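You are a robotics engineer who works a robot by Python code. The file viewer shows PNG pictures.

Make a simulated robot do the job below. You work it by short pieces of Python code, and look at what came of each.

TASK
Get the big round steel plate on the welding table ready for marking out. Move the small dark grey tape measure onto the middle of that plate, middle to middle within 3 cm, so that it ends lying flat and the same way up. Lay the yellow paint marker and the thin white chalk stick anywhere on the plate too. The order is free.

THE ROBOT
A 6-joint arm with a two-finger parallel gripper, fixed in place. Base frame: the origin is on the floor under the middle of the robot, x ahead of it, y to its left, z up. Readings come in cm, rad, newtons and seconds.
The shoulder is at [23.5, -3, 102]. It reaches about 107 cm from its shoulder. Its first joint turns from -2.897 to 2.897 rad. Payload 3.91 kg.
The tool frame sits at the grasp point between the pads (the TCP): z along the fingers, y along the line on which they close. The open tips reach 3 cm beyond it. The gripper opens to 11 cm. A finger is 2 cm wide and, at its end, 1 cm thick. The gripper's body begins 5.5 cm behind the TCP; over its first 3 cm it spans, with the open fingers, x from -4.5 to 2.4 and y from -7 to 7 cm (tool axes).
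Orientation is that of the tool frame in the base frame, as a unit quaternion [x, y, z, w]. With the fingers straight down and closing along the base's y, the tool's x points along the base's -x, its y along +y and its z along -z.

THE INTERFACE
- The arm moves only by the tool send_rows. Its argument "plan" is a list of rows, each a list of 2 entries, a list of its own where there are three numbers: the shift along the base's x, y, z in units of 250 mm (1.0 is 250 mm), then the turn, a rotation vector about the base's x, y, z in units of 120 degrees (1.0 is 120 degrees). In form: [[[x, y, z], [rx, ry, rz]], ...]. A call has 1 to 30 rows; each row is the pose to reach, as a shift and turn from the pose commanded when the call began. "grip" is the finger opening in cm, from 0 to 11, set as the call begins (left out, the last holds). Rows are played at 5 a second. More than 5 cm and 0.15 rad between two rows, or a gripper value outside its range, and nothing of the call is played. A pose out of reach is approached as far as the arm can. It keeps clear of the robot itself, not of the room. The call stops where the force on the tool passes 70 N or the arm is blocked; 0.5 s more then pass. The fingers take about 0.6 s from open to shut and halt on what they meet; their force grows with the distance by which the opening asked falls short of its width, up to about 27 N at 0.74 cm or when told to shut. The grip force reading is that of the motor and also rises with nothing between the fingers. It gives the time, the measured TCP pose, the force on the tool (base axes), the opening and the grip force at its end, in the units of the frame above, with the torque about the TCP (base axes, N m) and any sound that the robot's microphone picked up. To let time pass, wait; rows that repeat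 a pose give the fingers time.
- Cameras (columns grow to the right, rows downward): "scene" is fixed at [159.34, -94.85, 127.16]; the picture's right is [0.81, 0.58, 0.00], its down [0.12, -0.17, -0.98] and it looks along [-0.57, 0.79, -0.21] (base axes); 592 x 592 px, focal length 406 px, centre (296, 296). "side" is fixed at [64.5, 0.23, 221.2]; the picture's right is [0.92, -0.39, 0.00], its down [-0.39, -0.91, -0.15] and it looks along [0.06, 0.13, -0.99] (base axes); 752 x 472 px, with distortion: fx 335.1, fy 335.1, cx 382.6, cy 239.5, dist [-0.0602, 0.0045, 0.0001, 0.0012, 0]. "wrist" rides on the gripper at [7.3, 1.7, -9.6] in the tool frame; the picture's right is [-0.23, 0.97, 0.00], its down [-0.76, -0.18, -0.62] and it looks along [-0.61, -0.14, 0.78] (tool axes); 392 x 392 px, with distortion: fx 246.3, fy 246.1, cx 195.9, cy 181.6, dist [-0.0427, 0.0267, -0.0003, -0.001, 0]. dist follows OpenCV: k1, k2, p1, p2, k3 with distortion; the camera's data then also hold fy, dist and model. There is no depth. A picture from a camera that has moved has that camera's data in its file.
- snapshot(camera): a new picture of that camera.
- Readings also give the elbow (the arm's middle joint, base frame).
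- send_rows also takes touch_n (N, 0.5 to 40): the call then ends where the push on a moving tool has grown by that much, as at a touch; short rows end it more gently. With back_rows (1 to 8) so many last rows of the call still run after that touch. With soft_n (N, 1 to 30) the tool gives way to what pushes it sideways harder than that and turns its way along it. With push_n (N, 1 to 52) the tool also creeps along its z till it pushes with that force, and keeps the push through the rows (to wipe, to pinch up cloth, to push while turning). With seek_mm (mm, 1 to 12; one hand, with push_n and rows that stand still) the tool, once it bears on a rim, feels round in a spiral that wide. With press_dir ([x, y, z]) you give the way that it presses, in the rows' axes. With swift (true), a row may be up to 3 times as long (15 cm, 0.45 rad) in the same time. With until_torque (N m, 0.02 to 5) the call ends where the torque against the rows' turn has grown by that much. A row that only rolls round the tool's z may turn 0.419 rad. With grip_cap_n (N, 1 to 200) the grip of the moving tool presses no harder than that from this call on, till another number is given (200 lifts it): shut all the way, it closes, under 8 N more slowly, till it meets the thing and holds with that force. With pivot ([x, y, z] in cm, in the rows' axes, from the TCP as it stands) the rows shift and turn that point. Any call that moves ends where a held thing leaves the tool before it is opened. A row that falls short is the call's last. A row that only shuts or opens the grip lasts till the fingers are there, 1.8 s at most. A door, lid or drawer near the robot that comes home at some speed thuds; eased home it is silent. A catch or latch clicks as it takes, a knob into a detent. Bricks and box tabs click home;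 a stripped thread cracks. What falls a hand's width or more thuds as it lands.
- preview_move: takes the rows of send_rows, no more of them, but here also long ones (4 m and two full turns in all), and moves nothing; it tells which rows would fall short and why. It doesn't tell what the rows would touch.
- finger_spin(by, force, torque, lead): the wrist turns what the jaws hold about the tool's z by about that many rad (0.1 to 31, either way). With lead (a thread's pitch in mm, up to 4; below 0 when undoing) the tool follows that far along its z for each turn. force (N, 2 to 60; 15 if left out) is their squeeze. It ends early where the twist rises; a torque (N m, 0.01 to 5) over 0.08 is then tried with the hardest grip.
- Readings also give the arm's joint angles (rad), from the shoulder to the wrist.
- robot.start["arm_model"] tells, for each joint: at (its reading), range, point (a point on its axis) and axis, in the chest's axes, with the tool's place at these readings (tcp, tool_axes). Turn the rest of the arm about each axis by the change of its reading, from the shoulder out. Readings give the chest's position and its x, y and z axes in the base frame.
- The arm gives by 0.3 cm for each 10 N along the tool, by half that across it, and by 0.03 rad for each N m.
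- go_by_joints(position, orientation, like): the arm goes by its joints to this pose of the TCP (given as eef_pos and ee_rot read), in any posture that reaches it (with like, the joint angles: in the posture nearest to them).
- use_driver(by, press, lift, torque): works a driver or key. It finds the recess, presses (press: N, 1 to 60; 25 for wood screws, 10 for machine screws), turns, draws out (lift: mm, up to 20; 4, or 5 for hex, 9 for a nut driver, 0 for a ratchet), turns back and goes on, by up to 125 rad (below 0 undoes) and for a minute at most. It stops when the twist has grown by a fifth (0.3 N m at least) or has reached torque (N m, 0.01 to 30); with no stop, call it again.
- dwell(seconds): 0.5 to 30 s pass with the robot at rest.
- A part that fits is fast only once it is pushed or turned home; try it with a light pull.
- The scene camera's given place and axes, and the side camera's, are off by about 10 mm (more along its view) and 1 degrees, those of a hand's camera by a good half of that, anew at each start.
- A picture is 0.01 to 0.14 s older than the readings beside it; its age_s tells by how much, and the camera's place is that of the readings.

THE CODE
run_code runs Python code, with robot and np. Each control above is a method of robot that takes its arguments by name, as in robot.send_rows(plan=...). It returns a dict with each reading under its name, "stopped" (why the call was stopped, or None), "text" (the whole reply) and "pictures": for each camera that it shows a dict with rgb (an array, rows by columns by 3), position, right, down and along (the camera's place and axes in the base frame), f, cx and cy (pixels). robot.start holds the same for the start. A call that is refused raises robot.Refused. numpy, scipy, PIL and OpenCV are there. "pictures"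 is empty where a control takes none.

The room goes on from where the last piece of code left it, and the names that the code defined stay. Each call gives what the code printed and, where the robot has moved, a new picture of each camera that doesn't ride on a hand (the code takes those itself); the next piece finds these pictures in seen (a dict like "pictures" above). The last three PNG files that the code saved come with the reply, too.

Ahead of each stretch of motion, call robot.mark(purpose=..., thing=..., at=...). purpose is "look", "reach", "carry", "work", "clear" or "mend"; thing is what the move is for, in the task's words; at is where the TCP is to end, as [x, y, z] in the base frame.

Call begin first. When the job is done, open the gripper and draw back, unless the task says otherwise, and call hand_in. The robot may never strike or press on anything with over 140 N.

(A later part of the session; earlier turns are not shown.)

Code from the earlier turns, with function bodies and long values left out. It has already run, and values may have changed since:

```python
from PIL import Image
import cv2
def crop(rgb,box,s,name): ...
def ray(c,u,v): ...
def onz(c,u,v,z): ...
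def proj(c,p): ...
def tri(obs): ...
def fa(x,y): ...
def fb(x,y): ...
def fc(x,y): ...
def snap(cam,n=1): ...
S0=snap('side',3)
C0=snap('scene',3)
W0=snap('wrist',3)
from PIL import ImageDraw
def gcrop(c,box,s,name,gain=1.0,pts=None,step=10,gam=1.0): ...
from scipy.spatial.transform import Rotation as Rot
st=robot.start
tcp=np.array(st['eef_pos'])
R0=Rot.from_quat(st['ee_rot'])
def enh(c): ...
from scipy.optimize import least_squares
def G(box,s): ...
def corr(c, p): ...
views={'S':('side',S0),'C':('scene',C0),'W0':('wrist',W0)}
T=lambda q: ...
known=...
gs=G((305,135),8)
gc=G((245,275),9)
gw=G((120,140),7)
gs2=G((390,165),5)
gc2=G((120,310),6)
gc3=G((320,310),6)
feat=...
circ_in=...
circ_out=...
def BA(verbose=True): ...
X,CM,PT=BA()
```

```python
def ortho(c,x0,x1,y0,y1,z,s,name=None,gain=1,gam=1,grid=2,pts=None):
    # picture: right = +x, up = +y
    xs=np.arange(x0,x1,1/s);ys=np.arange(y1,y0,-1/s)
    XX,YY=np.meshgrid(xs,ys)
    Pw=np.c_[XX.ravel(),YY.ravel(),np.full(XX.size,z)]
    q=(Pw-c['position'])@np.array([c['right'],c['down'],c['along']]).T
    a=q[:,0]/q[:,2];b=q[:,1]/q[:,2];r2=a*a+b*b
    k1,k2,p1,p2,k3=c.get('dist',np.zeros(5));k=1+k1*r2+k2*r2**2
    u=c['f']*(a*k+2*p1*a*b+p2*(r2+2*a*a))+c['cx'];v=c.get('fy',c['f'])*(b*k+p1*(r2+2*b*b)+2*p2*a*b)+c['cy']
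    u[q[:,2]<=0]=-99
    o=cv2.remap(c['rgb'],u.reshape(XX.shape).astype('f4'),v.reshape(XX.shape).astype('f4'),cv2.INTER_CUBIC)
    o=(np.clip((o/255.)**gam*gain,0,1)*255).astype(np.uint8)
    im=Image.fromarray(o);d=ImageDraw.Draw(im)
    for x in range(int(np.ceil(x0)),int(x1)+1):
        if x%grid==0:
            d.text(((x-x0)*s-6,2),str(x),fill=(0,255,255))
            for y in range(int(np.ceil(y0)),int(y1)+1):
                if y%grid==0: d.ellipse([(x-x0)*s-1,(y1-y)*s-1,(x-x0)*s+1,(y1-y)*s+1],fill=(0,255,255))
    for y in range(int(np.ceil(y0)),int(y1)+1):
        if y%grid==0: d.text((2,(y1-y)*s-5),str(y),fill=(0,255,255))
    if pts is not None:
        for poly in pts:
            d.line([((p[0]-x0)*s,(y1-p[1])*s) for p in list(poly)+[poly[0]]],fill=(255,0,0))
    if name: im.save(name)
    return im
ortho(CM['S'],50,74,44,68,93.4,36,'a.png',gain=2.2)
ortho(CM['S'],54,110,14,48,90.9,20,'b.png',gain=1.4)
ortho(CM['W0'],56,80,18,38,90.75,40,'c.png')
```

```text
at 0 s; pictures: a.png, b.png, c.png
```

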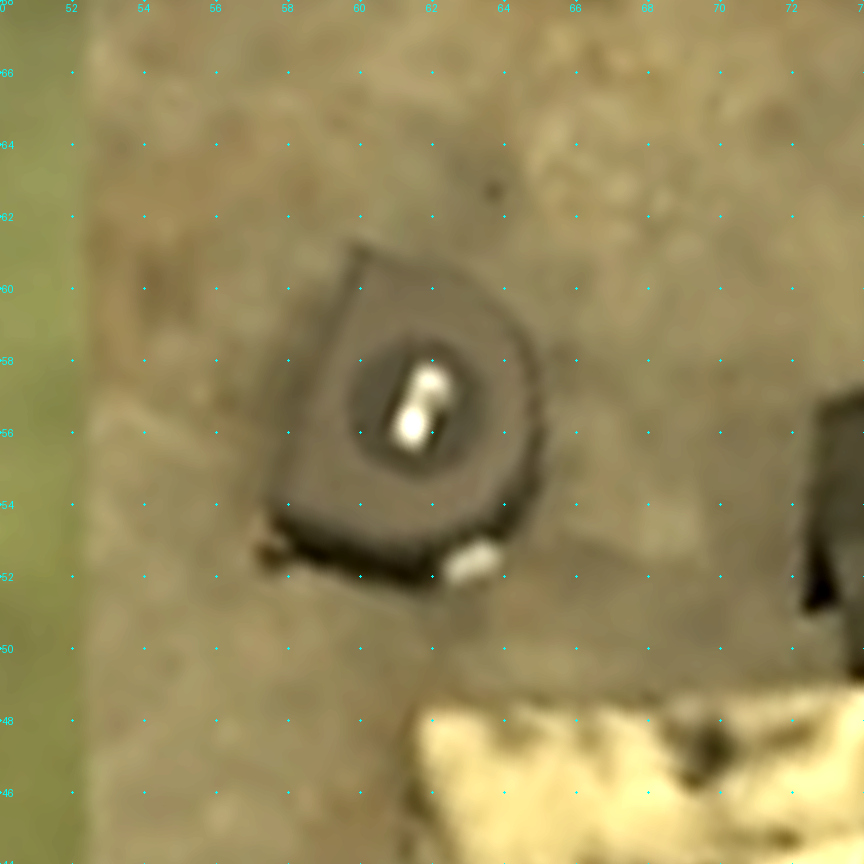

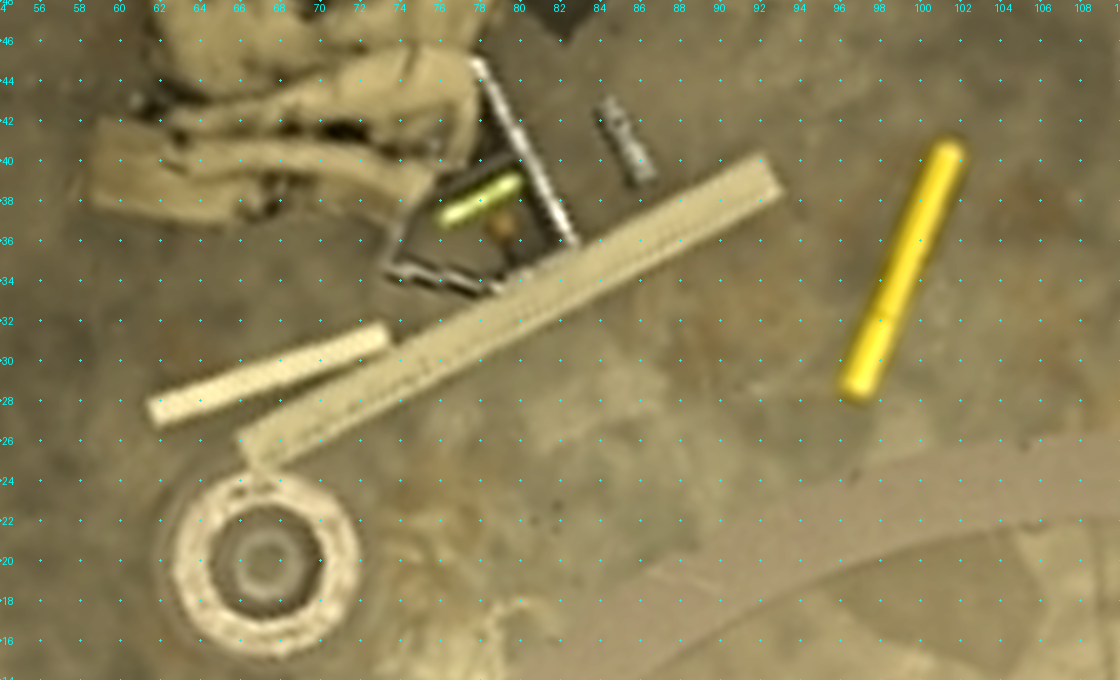

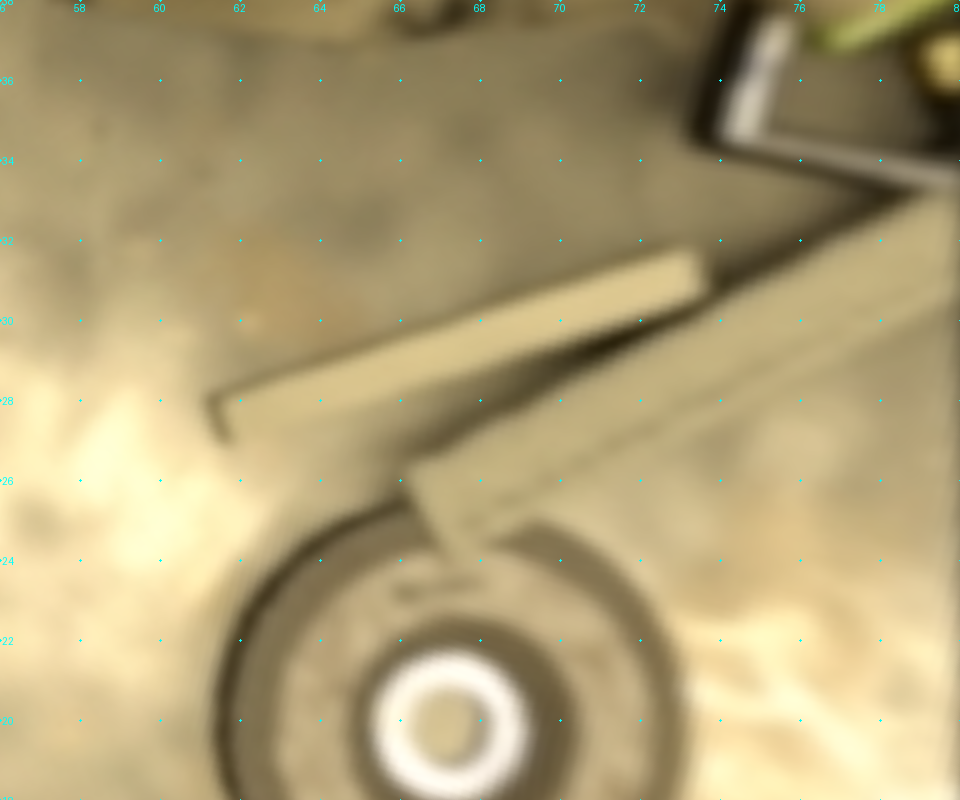

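```python
from scipy.spatial.transform import Slerp
RD=Rot.from_quat([0,1,0,0])
def ori(yaw,tilt=0): return Rot.from_euler('z',yaw,degrees=True)*Rot.from_euler('y',-tilt,degrees=True)*RD
cmd={'p':tcp.copy(),'R':R0}
last=st
def rows_of(poses):
    return [[((p-cmd['p'])/25).tolist(),((R*cmd['R'].inv()).as_rotvec()/np.radians(120)).tolist()] for p,R in poses]
def path(way,R1,step=4.0,rstep=.12,blend=5,rwin=(0,1),p0=None,Ra=None):
    pts=[np.array(cmd['p'] if p0 is None else p0,float)]+[np.array(w,float) for w in way]
    Ra=cmd['R'] if Ra is None else Ra
    D=[pts[0]]
    for i in range(1,len(pts)-1):
        a,b,c=pts[i-1:i+2];la=np.linalg.norm(a-b);lc=np.linalg.norm(c-b)
        A=b+(a-b)/la*min(blend,la*.6 if i==1 else la*.5);B=b+(c-b)/lc*min(blend,lc*.6 if i==len(pts)-2 else lc*.5)
        for t in np.linspace(0,1,20): D.append((1-t)**2*A+2*t*(1-t)*b+t*t*B)
    D.append(pts[-1]);D=np.array(D)
    s=np.r_[0,np.cumsum(np.linalg.norm(np.diff(D,axis=0),axis=1))];L=s[-1]
    sl=Slerp([0,1],Rot.concatenate([Ra,R1]))
    for n in range(2,31):
        tt=np.linspace(0,1,401);ac=min(.5,3.0/n)
        v=np.sin(np.clip(np.minimum(tt,1-tt)/ac,0,1)*np.pi/2);u=np.cumsum(v);u/=u[-1]
        f=np.interp(np.linspace(0,1,n+1),tt,u)
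        Ps=np.array([np.interp(f*L,s,D[:,k]) for k in range(3)]).T
        g=np.clip((f-rwin[0])/(rwin[1]-rwin[0]),0,1)
        if rwin!=(0,1): g=.5*g+.5*g*g*(3-2*g)
        if np.linalg.norm(np.diff(Ps,axis=0),axis=1).max()<=step and np.diff(g).max()*(R1*Ra.inv()).magnitude()<=rstep: break
    return [(Ps[i],sl(g[i])) for i in range(1,n+1)]
def show(r):
    print({k:r[k] for k in('stopped','time_s','eef_pos','ee_rot','force','finger_gap','grip_force','joint angles')}); print('cmd',cmd['p'].round(2), [l for l in r['text'].split('\n') if 'sound' in l.lower()])
def play(poses,**kw):
    global last
    r=robot.send_rows(plan=rows_of(poses),**kw)
    if r['stopped']: cmd['p']=np.array(r['eef_pos']);cmd['R']=Rot.from_quat(r['ee_rot']);print(r['text'])
    else: cmd['p'],cmd['R']=poses[-1][0].copy(),poses[-1][1]
    last=r;show(r);return r
for nm,p,R in [('chalk',[64.1,28.2,93.4],ori(18.2)),('chalk put',[84,5,94.3],ori(0)),('marker',[98.8,33.7,93.6],ori(68.4,20)),('marker put',[102,8,94.5],ori(45,20)),('tape',[61.3,56,94],ori(72,20)),('tape put',[108.5,-15.4,94.9],ori(0,20)),('tape over',[108.5,-15.4,103],ori(0,20))]:
    print(nm,robot.preview_move(plan=rows_of([(np.array(p,float),R)]))['text'])
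dch=(PT['chB']-PT['chA'])[:2];dch/=np.linalg.norm(dch);ych=np.degrees(np.arctan2(dch[1],dch[0]))
g=PT['chA'][:2]+2.5*dch
robot.mark(purpose='reach',thing='thin white chalk stick',at=[g[0],g[1],93.3])
r=play(path([[g[0]-2,g[1],104],[g[0],g[1],97.5]],ori(ych),blend=8),grip=2.6)
W1=snap('wrist',3)
w=corr(W1,X[12:18])
gcrop(W1,(0,0,392,280),3,'a.png',step=20)
ortho(w,56,76,20,36,90.75,50,'b.png',grid=1)
```

```text
chalk every row is in reach
chalk put every row is in reach
marker every row is in reach
marker put every row is in reach
tape every row is in reach
tape put every row is in reach
tape over every row is in reach
{'stopped': None, 'time_s': 2.2, 'eef_pos': [64.07, 28.28, 97.43], 'ee_rot': [-0.16, 0.987, 0.0, -0.002], 'force': [0.3, -0.8, 0.3], 'finger_gap': 2.66, 'grip_force': 0.0, 'joint angles': [-0.656, 0.274, 0.0, 1.995, 0.002, 0.876, 0.333]}
cmd [64.   28.19 97.5 ] []
at 2 s; pictures: scene, side, a.png, b.png
```

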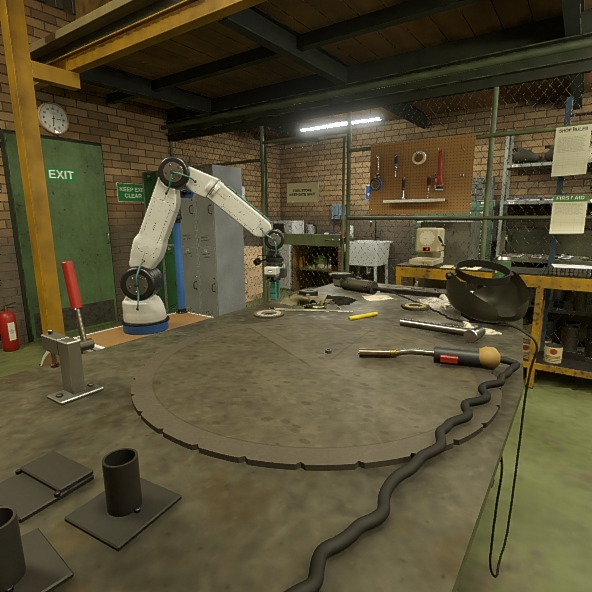

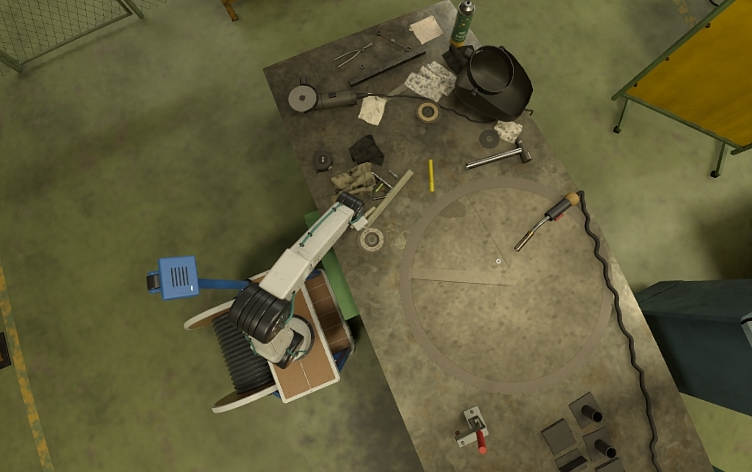

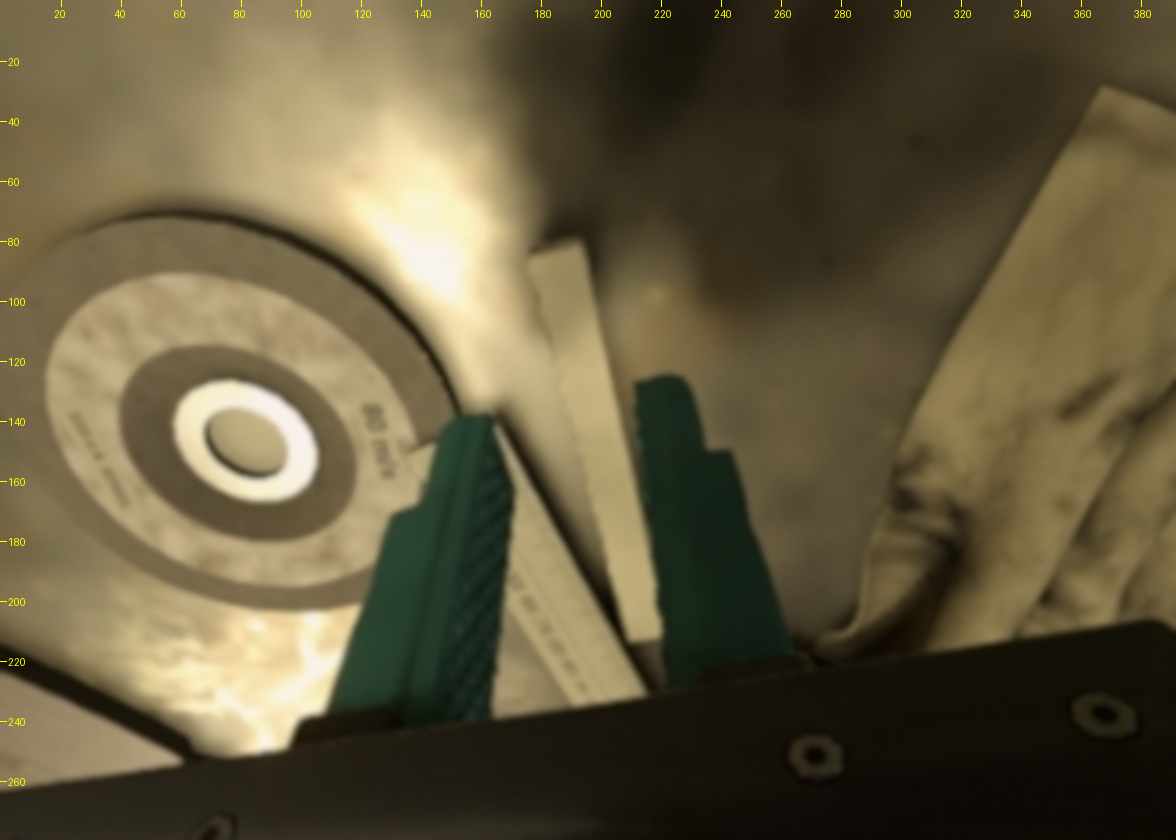

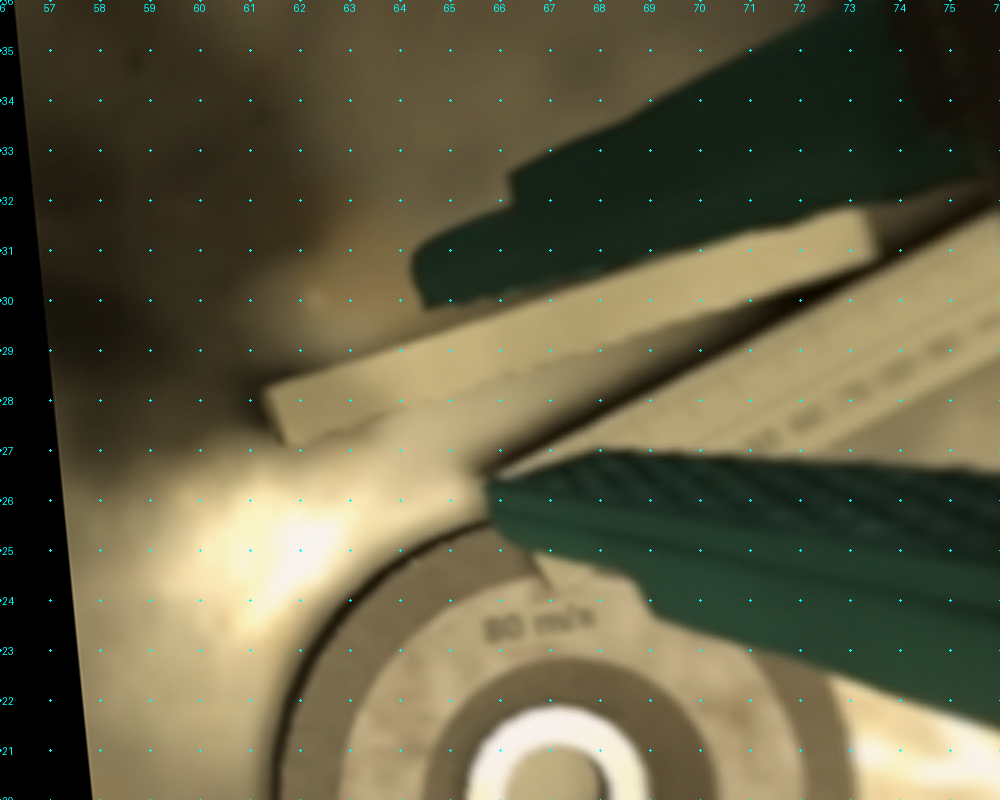

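```python
def TT(r): 
    p=np.array(r['eef_pos']);R=Rot.from_quat(r['ee_rot']);return lambda q:p+R.apply(q)
g3=G((0,0),3)
views['W1']=('wrist',W1)
w=corr(W1,X[12:18])
feat['disc'][0].append(('W1',g3(247,442)))
feat['chA'][0].append(('W1',g3(556,247)))
feat['chB'][0].append(('W1',tuple(proj(w,[73.42,31.45,90.75])[0])))
T1=TT(last)
known+=[('W1',T1([1,-1.33,3]),g3(492,415),1.5),('W1',T1([1,1.33,3]),g3(636,382),1.5)]
X,CM,PT=BA()
C1=snap('scene',2)
gcrop(C1,(245,275,325,330),12,'a.png',gam=.8,pts=proj(CM['C'],[T1([x,y,3]) for x in(-1,1) for y in(-2.3,2.3)]))
```

```text
known ('C', array([ 0.4, -0.2])) ('C', array([ 0.1, -0.3])) ('C', array([-0.4, -0.9])) ('C', array([-0.6,  0. ])) ('C', array([-0.4, -0.7])) ('S', array([0.7, 0.6])) ('S', array([0.8, 0.1])) ('S', array([ 0.6, -0.9])) ('S', array([-0.1,  0.3])) ('W0', array([ 0.4, -1.1])) ('W0', array([1.7, 0.8])) ('W0', array([-0.2,  0.2])) ('W0', array([0.1, 0.9])) ('W1', array([ 0.7, -1.5])) ('W1', array([-2.1,  0.2]))
disc [67.04 20.11 90.77] ('S', array([-0.4,  0. ])) ('C', array([-0.1,  0.3])) ('W0', array([0.4, 0.2])) ('W1', array([-0.1,  0.2]))
chA [61.46 27.63 90.73] ('S', array([-0. , -0.5])) ('C', array([ 0.1, -0. ])) ('W0', array([-0.1, -0.7])) ('W1', array([-0.2,  0.1]))
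chB [73.36 31.47 90.71] ('S', array([0.1, 0. ])) ('W0', array([-0. ,  0.1])) ('W1', array([ 0.1, -0.1]))
rulA [66.06 25.42 91.33] ('S', array([ 0. , -0.1])) ('W0', array([-0.1, -0. ]))
rulB [92.45 39.46 91.08] ('S', array([-0.2,  0.3])) ('C', array([ 0.3, -0.1]))
sq [73.06 34.58 91.71] ('S', array([-0.1, -0.3])) ('W0', array([-0.3, -0. ]))
mkA [96.45 28.32 91.06] ('S', array([ 0.1, -0.2])) ('C', array([-0.2,  0.2]))
mkB [101.51  41.1   91.02] ('S', array([ 0. , -0.1])) ('C', array([-0. ,  0.1]))
tape [61.39 56.59 93.29] ('S', array([0.3, 1. ])) ('C', array([0.1, 0.2])) ('W0', array([0.6, 0.1]))
nut [108.53  -6.69  91.94] ('S', array([-0.1,  0.1])) ('C', array([0.1, 0.1]))
l1a [75.23  0.46 91.04] ('S', array([ 0.1, -0.1])) ('C', array([-0.1, -0.3]))
l1b [109.77 -17.36  91.05] ('S', array([ 0., -0.])) ('C', array([-0., -0.]))
l2a [108.54  22.1   91.03] ('S', array([0.1, 0.1])) ('C', array([ 0. , -0.5]))
l2b [111.59 -10.7   91.06] ('S', array([-0.4,  0.1])) ('C', array([0.2, 0.4]))
ball [145.63   4.05  94.01] ('S', array([ 0., -0.])) ('C', array([-0.,  0.]))
ttip [116.75  -5.36  92.2 ] ('S', array([ 0.1, -0.1])) ('C', array([-0.1,  0. ]))
in 0.08 -0.22 -0.17 0.17 0.07 -0.57 -0.4 0.22 0.14 -0.23 0.01 0.15 0.06 0.02 -0.33 0.07 0.02 0.15 0.11 0.05 0.1 0.06 0.0 -0.03 -0.02 0.04 0.06 0.13
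out -0.16 -0.13 -0.06 0.08 0.03 -0.04 -0.03 0.12 -0.04 0.07 -0.09 0.23 -0.25 -0.07 0.04 0.24 0.06
scene [ 0.16  0.53 -0.84] [1.03 0.81 0.51]
side [-0.53 -0.27  1.63] [-0.21 -0.21 -0.28]
wrist [ 0.1   0.11 -0.17] [-0.26  0.75 -0.05]
zt,th,cx,cy,ri,ro [ 90.18   0.87 109.05 -15.29  37.28  41.79] [0.21 0.13 0.28 0.26 0.16 0.18]
at 2 s; pictures: a.png
```

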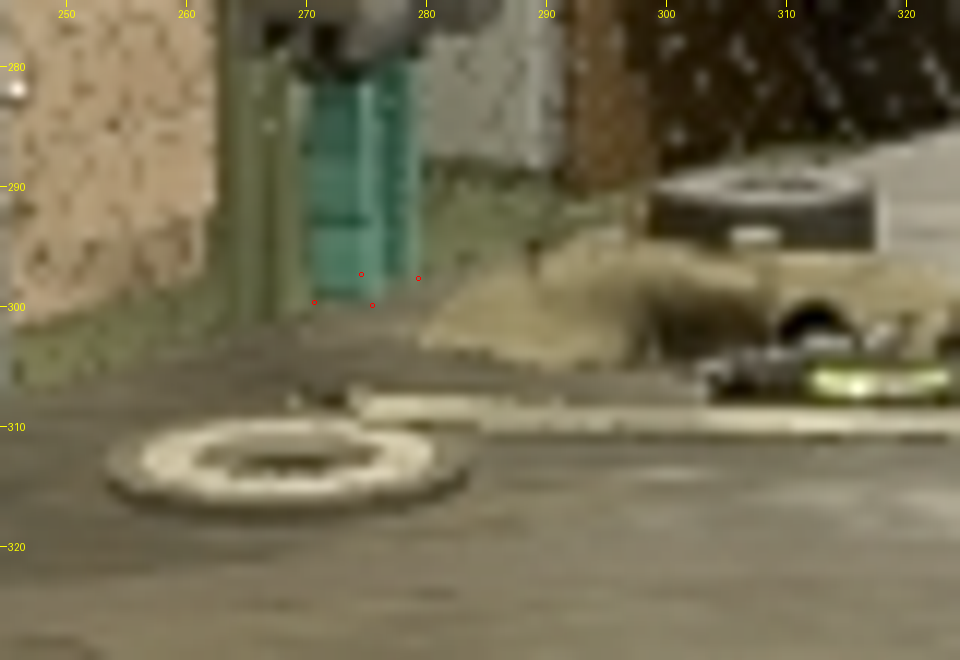

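```python
dch=(PT['chB']-PT['chA'])[:2];dch/=np.linalg.norm(dch);ych=np.degrees(np.arctan2(dch[1],dch[0]))
g=PT['chA'][:2]+2.35*dch
robot.mark(purpose='reach',thing='thin white chalk stick',at=[g[0],g[1],93.25])
Rc=ori(ych)
zs=[96.5,95,94,93.7,93.5,93.4,93.3,93.22]
r=play([(np.r_[g,z],Rc) for z in zs],touch_n=2.5)
W2=snap('wrist',3);C2=snap('scene',2)
gcrop(W2,(110,80,290,240),6,'a.png',step=20,gam=.7)
gcrop(C2,(245,285,315,325),14,'b.png',gam=.8)
```

```text
{'stopped': None, 'time_s': 4.9, 'eef_pos': [63.72, 28.37, 93.28], 'ee_rot': [-0.155, 0.988, -0.001, -0.001], 'force': [0.5, 0.7, -1.8], 'finger_gap': 2.66, 'grip_force': 0.0, 'joint angles': [-0.663, 0.33, 0.0, 2.032, 0.0, 0.78, 0.351]}
cmd [63.7  28.36 93.22] []
at 5 s; pictures: scene, side, a.png, b.png
```

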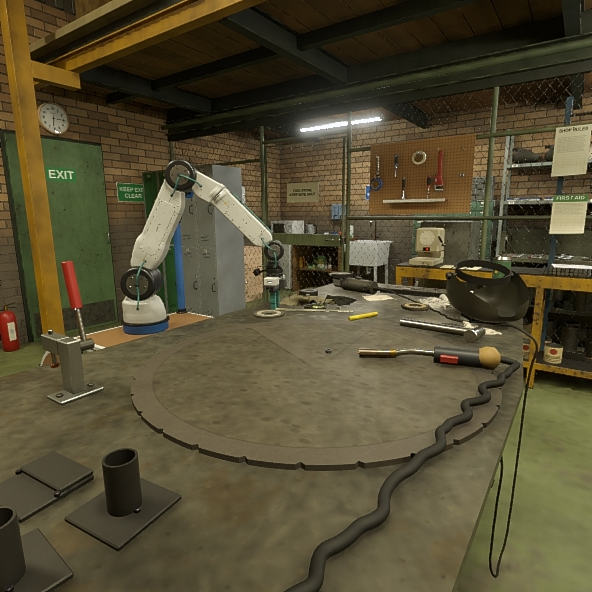

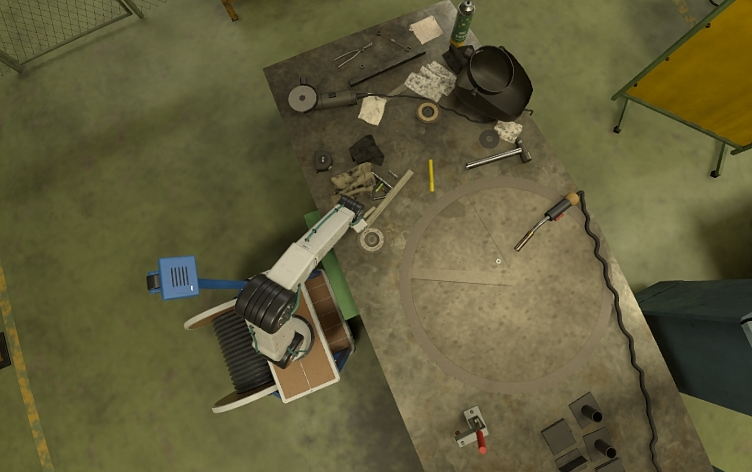

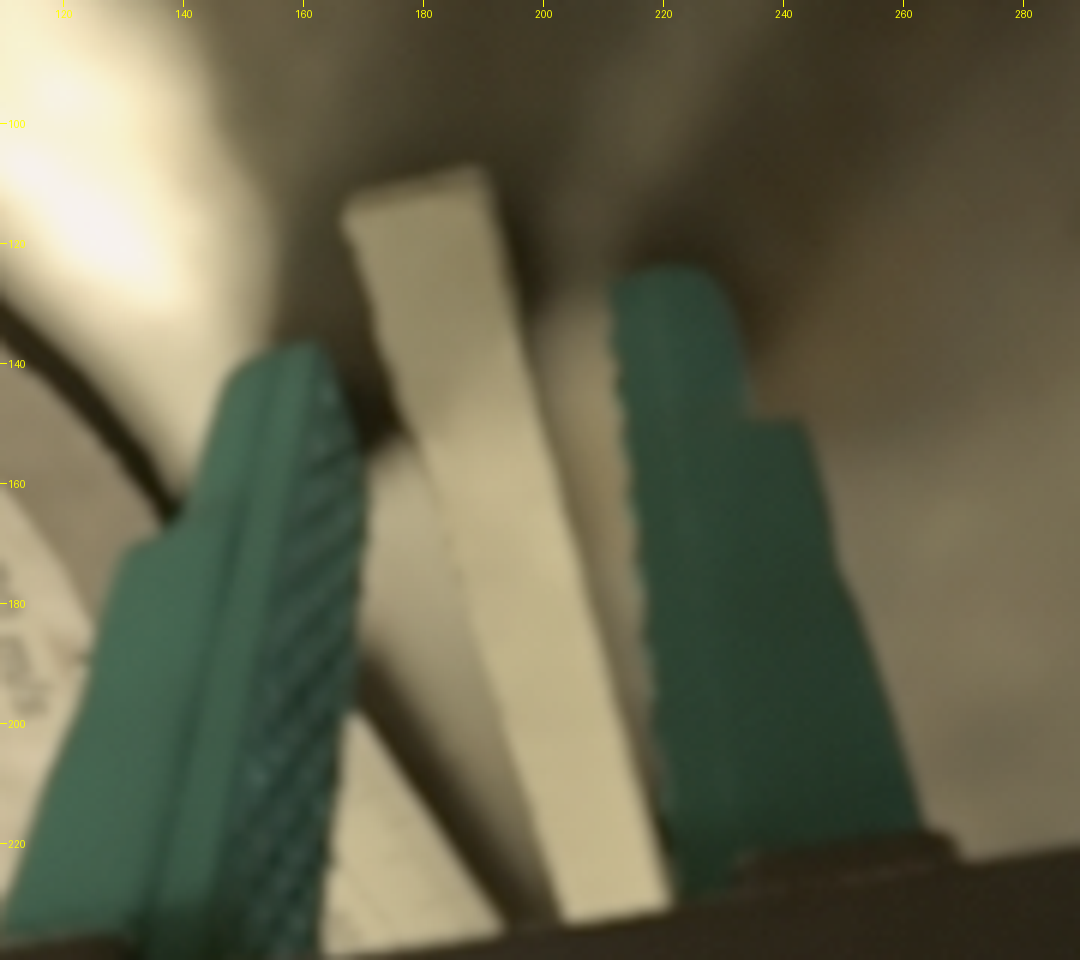

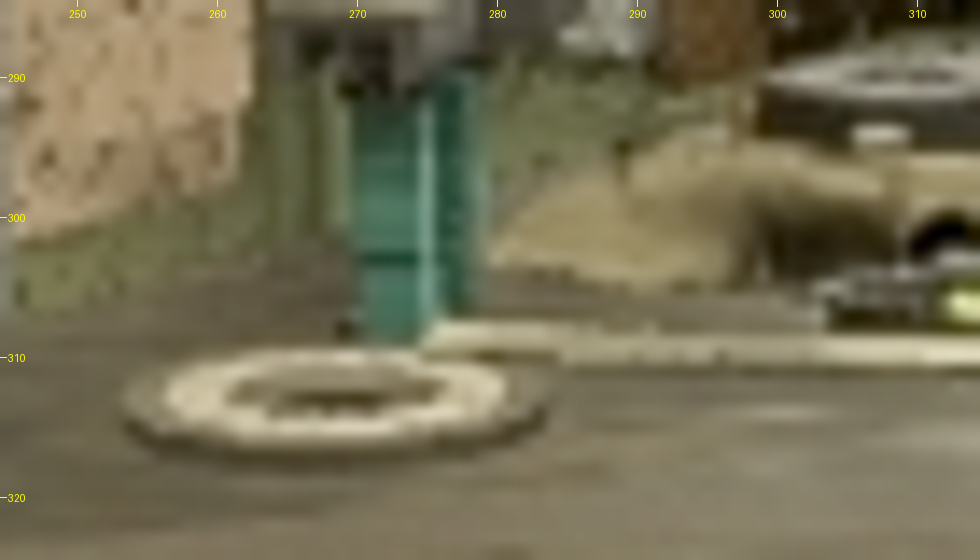

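```python
robot.mark(purpose='reach',thing='thin white chalk stick',at=[g[0],g[1],93.0])
r=play([(np.r_[g,z],Rc) for z in [93.15,93.08,93.02,92.97,92.97,92.97]],touch_n=2.0)
print(r['text'])
W2=snap('wrist',3)
gcrop(W2,(110,80,290,240),6,'a.png',step=20,gam=.7)
```

```text
time_s: 6.4
eef_pos: [63.68, 28.38, 93.01]
ee_rot: [-0.155, 0.988, -0.001, -0.001]
force: [-0.8, -0.3, 0.7]
moment: [-0.01, 0.03, 0.02]
finger_gap: 2.66
grip_force: 0.1
joint angles: [-0.663, 0.333, 0.0, 2.033, 0.0, 0.777, 0.351]
elbow: [37.76, 8.04, 141.42]
joints allow a turn about the tool's z of: [2.618, -3.316]
chest position: [23.52, 0.03, 102.05]
chest axes: [[1.0, 0.0, -0.0001], [0.0, 1.0, 0.0], [0.0001, 0.0, 1.0]]
stopped in row 5: the force on the tool changed by as much as was asked; the commanded pose now lies on the row's line, as far along as the tool got
{'stopped': "stopped in row 5: the force on the tool changed by as much as was asked; the commanded pose now lies on the row's line, as far along as the tool got", 'time_s': 6.4, 'eef_pos': [63.68, 28.38, 93.01], 'ee_rot': [-0.155, 0.988, -0.001, -0.001], 'force': [-0.8, -0.3, 0.7], 'finger_gap': 2.66, 'grip_force': 0.1, 'joint angles': [-0.663, 0.333, 0.0, 2.033, 0.0, 0.777, 0.351]}
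cmd [63.68 28.38 93.01] []
time_s: 6.4
eef_pos: [63.68, 28.38, 93.01]
ee_rot: [-0.155, 0.988, -0.001, -0.001]
force: [-0.8, -0.3, 0.7]
moment: [-0.01, 0.03, 0.02]
finger_gap: 2.66
grip_force: 0.1
joint angles: [-0.663, 0.333, 0.0, 2.033, 0.0, 0.777, 0.351]
elbow: [37.76, 8.04, 141.42]
joints allow a turn about the tool's z of: [2.618, -3.316]
chest position: [23.52, 0.03, 102.05]
chest axes: [[1.0, 0.0, -0.0001], [0.0, 1.0, 0.0], [0.0001, 0.0, 1.0]]
stopped in row 5: the force on the tool changed by as much as was asked; the commanded pose now lies on the row's line, as far along as the tool got
at 6 s; pictures: scene, side, a.png
```

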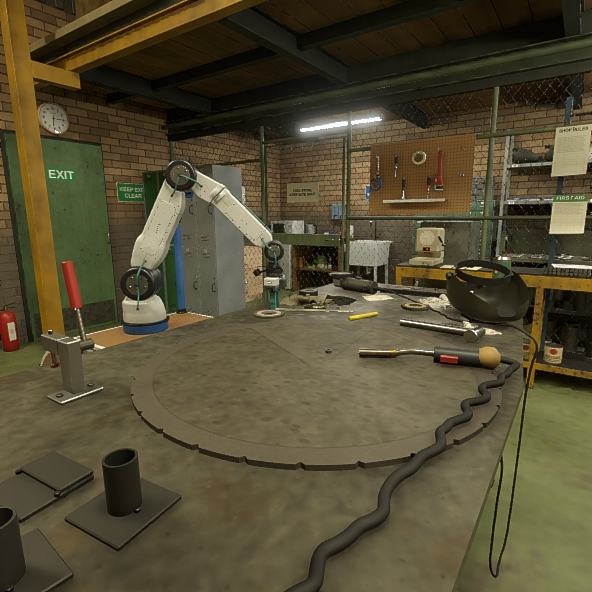

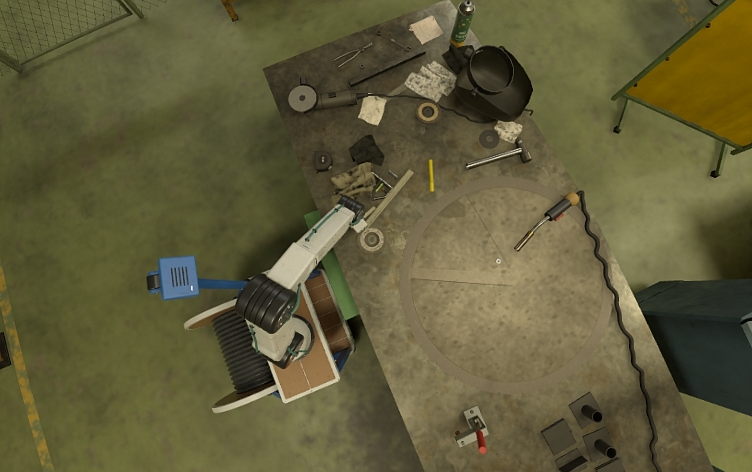

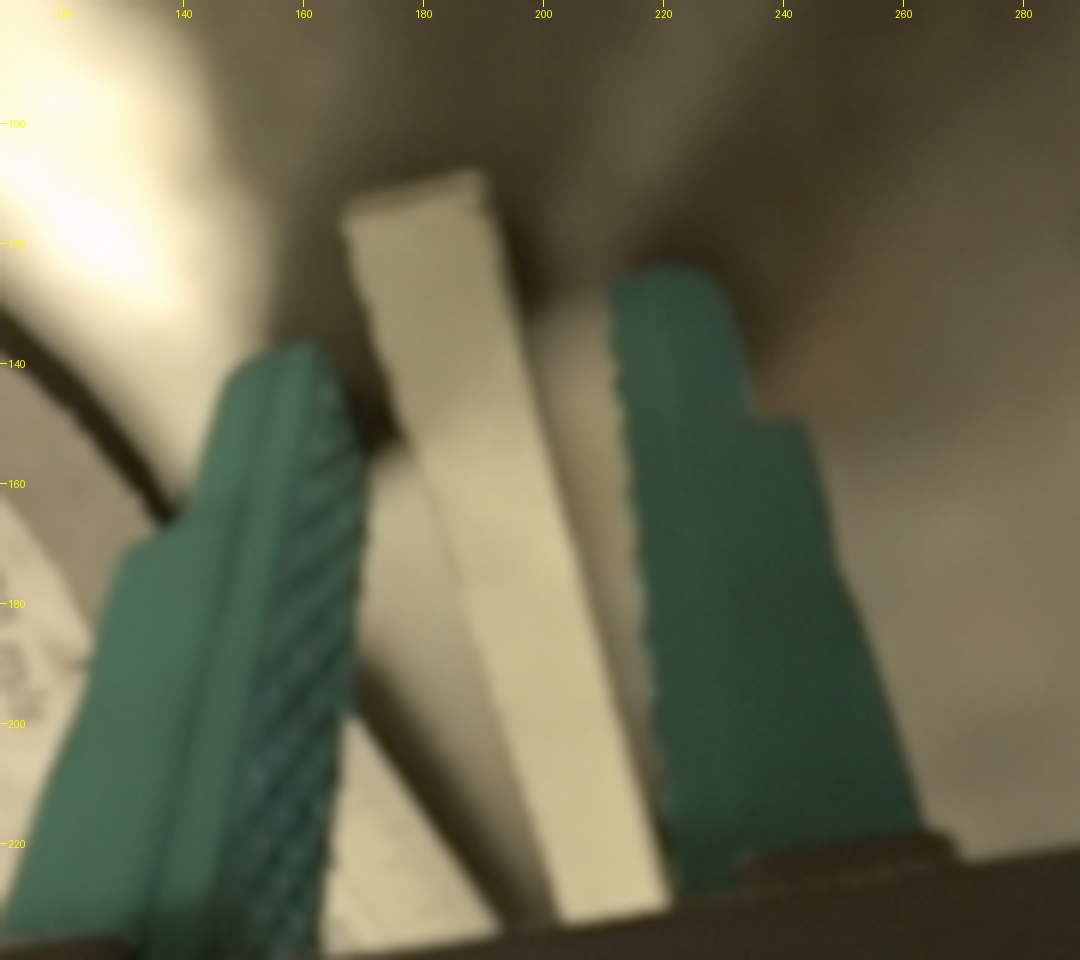

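```python
r=play([(cmd['p']+[0,0,.03],cmd['R'])],grip=0,grip_cap_n=18)
print(r['finger_gap'],r['grip_force'])
if .8<r['finger_gap']<1.5 and r['grip_force']>8:
    robot.mark(purpose='carry',thing='thin white chalk stick',at=[85,5,93.9])
    p=cmd['p'].copy()
    r=play([(p+d,cmd['R']) for d in np.array([[-.2,.25,.25],[-.45,.6,.7],[-.55,.8,1.8],[-.4,.7,3.8],[0,.3,5.8],[.5,-.3,7]])])
W3=snap('wrist',3);C3=snap('scene',2)
gcrop(W3,(0,0,392,280),3,'a.png',step=20,gam=.8)
gcrop(C3,(245,265,335,325),11,'b.png',gam=.8)
```

```text
{'stopped': None, 'time_s': 7.7, 'eef_pos': [63.7, 28.39, 93.01], 'ee_rot': [-0.154, 0.988, -0.001, -0.001], 'force': [-0.6, 0.1, 1.1], 'finger_gap': 1.22, 'grip_force': 15.5, 'joint angles': [-0.663, 0.333, 0.0, 2.032, 0.0, 0.778, 0.351]}
cmd [63.68 28.38 93.04] []
1.22 15.5
{'stopped': None, 'time_s': 9.3, 'eef_pos': [64.24, 27.99, 100.03], 'ee_rot': [-0.154, 0.988, 0.0, -0.001], 'force': [-0.1, 0.3, -0.9], 'finger_gap': 1.22, 'grip_force': 15.6, 'joint angles': [-0.651, 0.239, 0.0, 1.969, 0.002, 0.935, 0.339]}
cmd [ 64.18  28.08 100.04] []
at 9 s; pictures: scene, side, a.png, b.png
```

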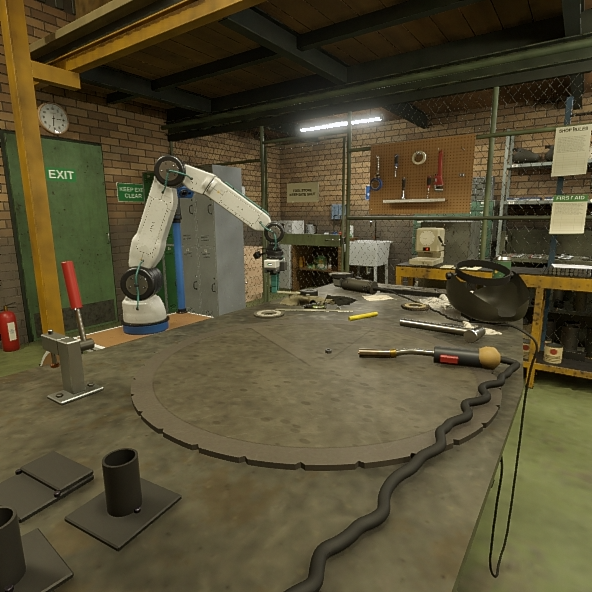

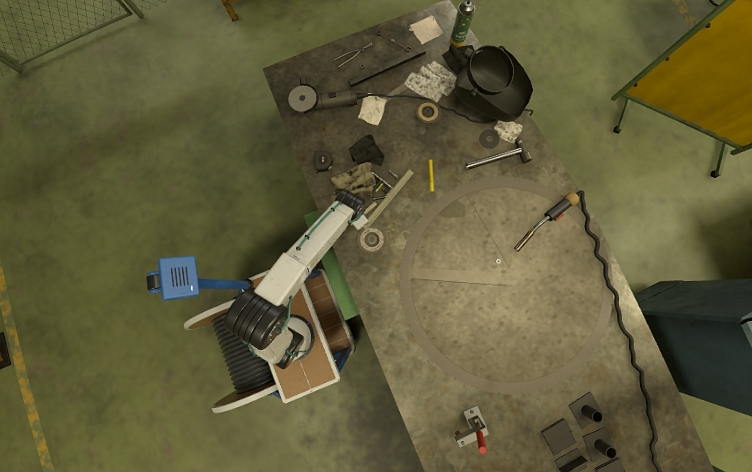

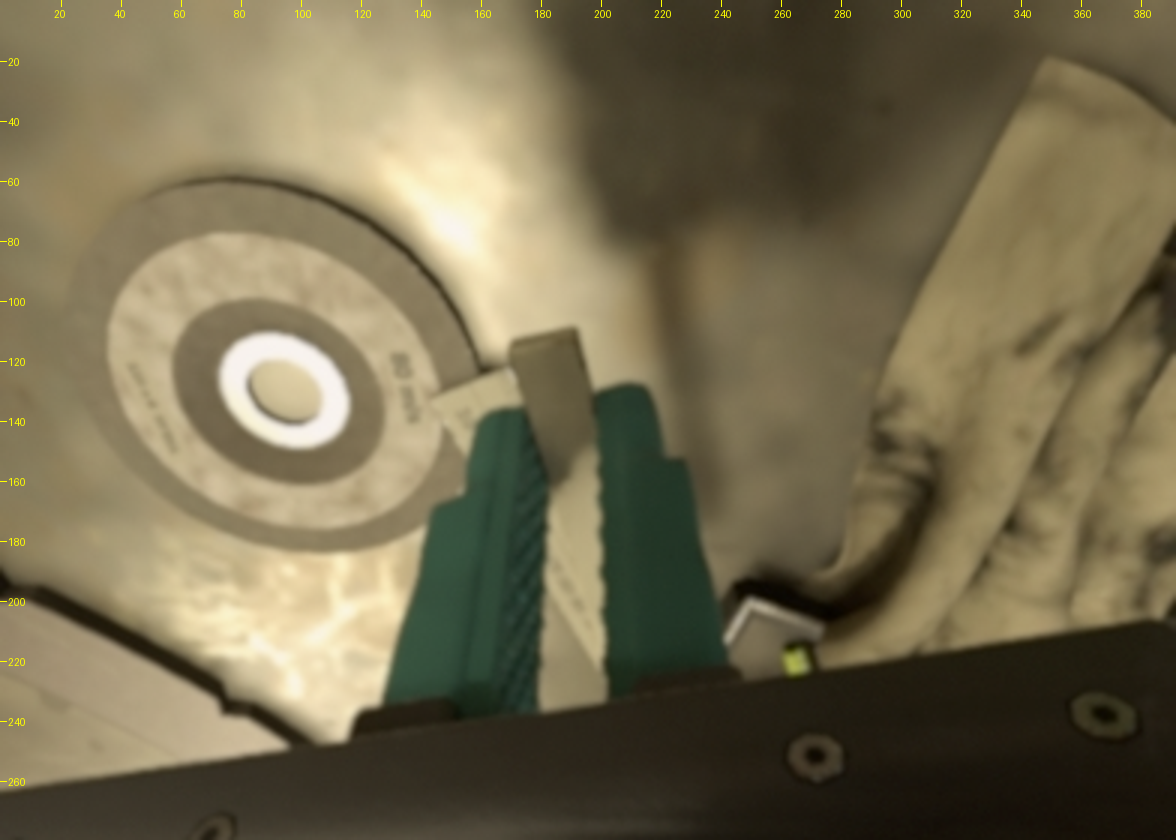

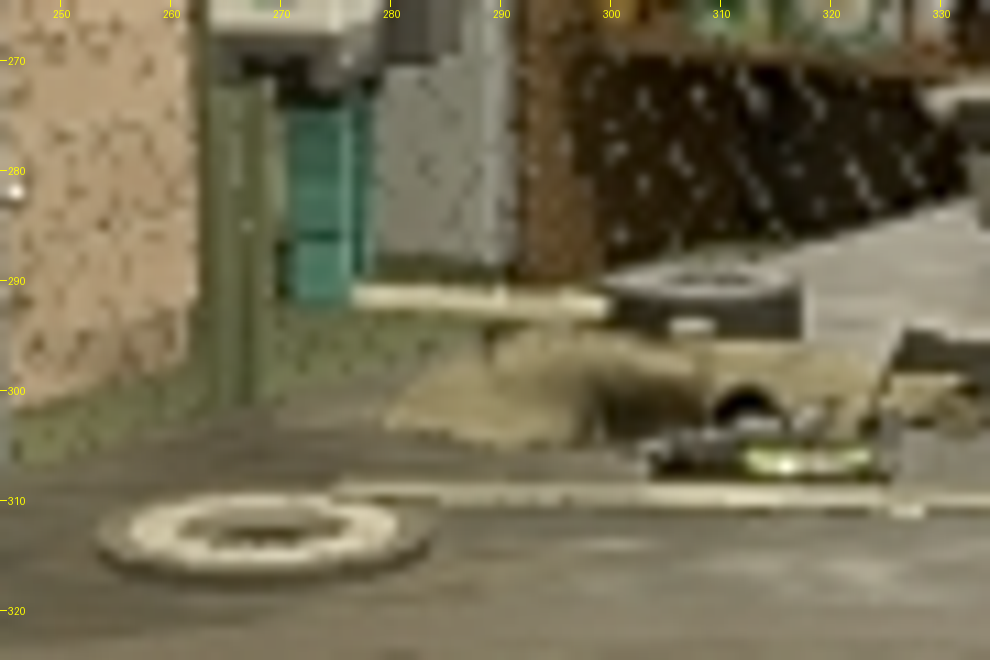

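```python
robot.mark(purpose='carry',thing='thin white chalk stick',at=[86,3.5,93.9])
Rp=ori(0)
r=play(path([[86,3.5,101],[86,3.5,94.8]],Rp,blend=7,step=3.6,rwin=(0,.85)))
r=play([(np.array([86,3.5,z]),Rp) for z in [94.5,94.3,94.15,94.05,93.95,93.85,93.75,93.65,93.55]],touch_n=2.2)
W4=snap('wrist',2);C4=snap('scene',2)
gcrop(W4,(0,0,392,280),3,'a.png',step=20,gam=.8)
gcrop(C4,(255,295,345,355),11,'b.png',gam=.8)
```

```text
time_s: 10.4
eef_pos: [71.02, 20.43, 100.34]
ee_rot: [-0.113, 0.994, 0.002, -0.002]
force: [-0.6, -0.1, -0.4]
moment: [0.04, -0.01, 0.02]
finger_gap: 0.0
grip_force: 2.9
joint angles: [-0.456, 0.271, 0.0, 1.916, 0.005, 0.956, 0.229]
elbow: [37.62, 3.84, 142.4]
joints allow a turn about the tool's z of: [2.793, -3.142]
chest position: [23.52, 0.03, 102.05]
chest axes: [[1.0, 0.0002, -0.0001], [-0.0002, 1.0, 0.0], [0.0001, 0.0, 1.0]]
stopped in row 5: the held thing left the tool; the commanded pose is now the measured one
{'stopped': 'stopped in row 5: the held thing left the tool; the commanded pose is now the measured one', 'time_s': 10.4, 'eef_pos': [71.02, 20.43, 100.34], 'ee_rot': [-0.113, 0.994, 0.002, -0.002], 'force': [-0.6, -0.1, -0.4], 'finger_gap': 0.0, 'grip_force': 2.9, 'joint angles': [-0.456, 0.271, 0.0, 1.916, 0.005, 0.956, 0.229]}
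cmd [ 71.02  20.43 100.34] []
Traceback (most recent call last):
  File "code13", line 5, in <module>
    r=play([(np.array([86,3.5,z]),Rp) for z in [94.5,94.3,94.15,94.05,93.95,93.85,93.75,93.65,93.55]],touch_n=2.2)
  File "code8", line 33, in play
    r=robot.send_rows(plan=rows_of(poses),**kw)
Refused: row 1 steps farther than a row can; nothing moved
at 10 s; pictures: scene, side
```

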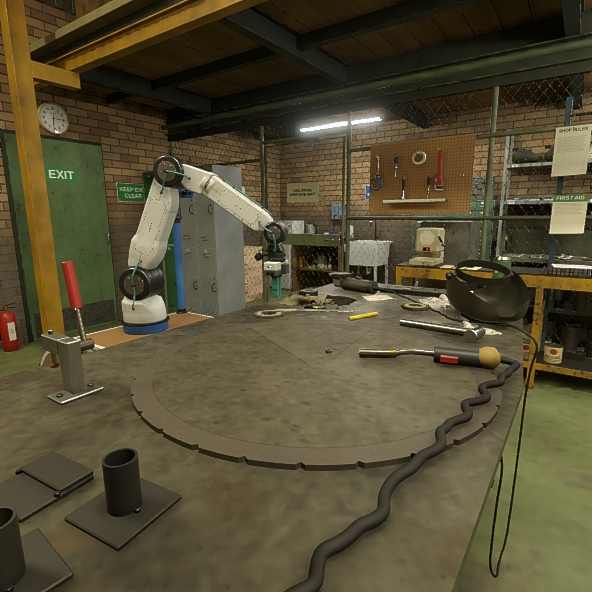

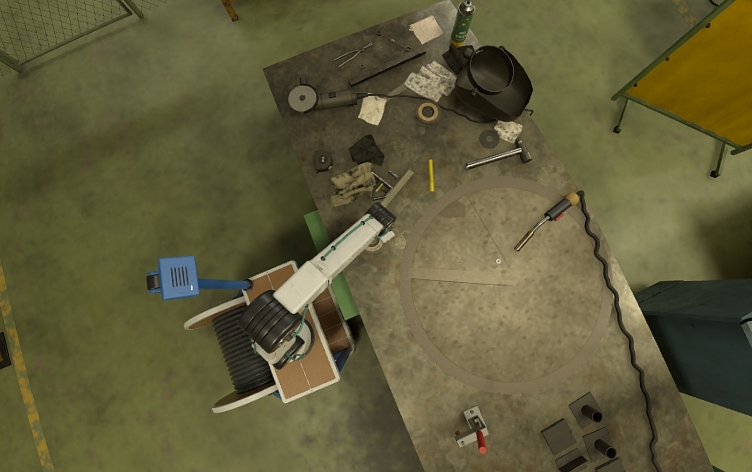

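```python
W4=snap('wrist',3);C4=snap('scene',3);S4=snap('side',3)
gcrop(W4,(0,0,392,280),3,'a.png',step=20,gam=.9)
gcrop(C4,(245,285,355,335),11,'b.png',gam=.8)
w=corr(W4,X[12:18])
ortho(w,60,90,12,38,91.3,36,'c.png',grid=1)
```

```text
at 10 s; pictures: a.png, b.png, c.png
```

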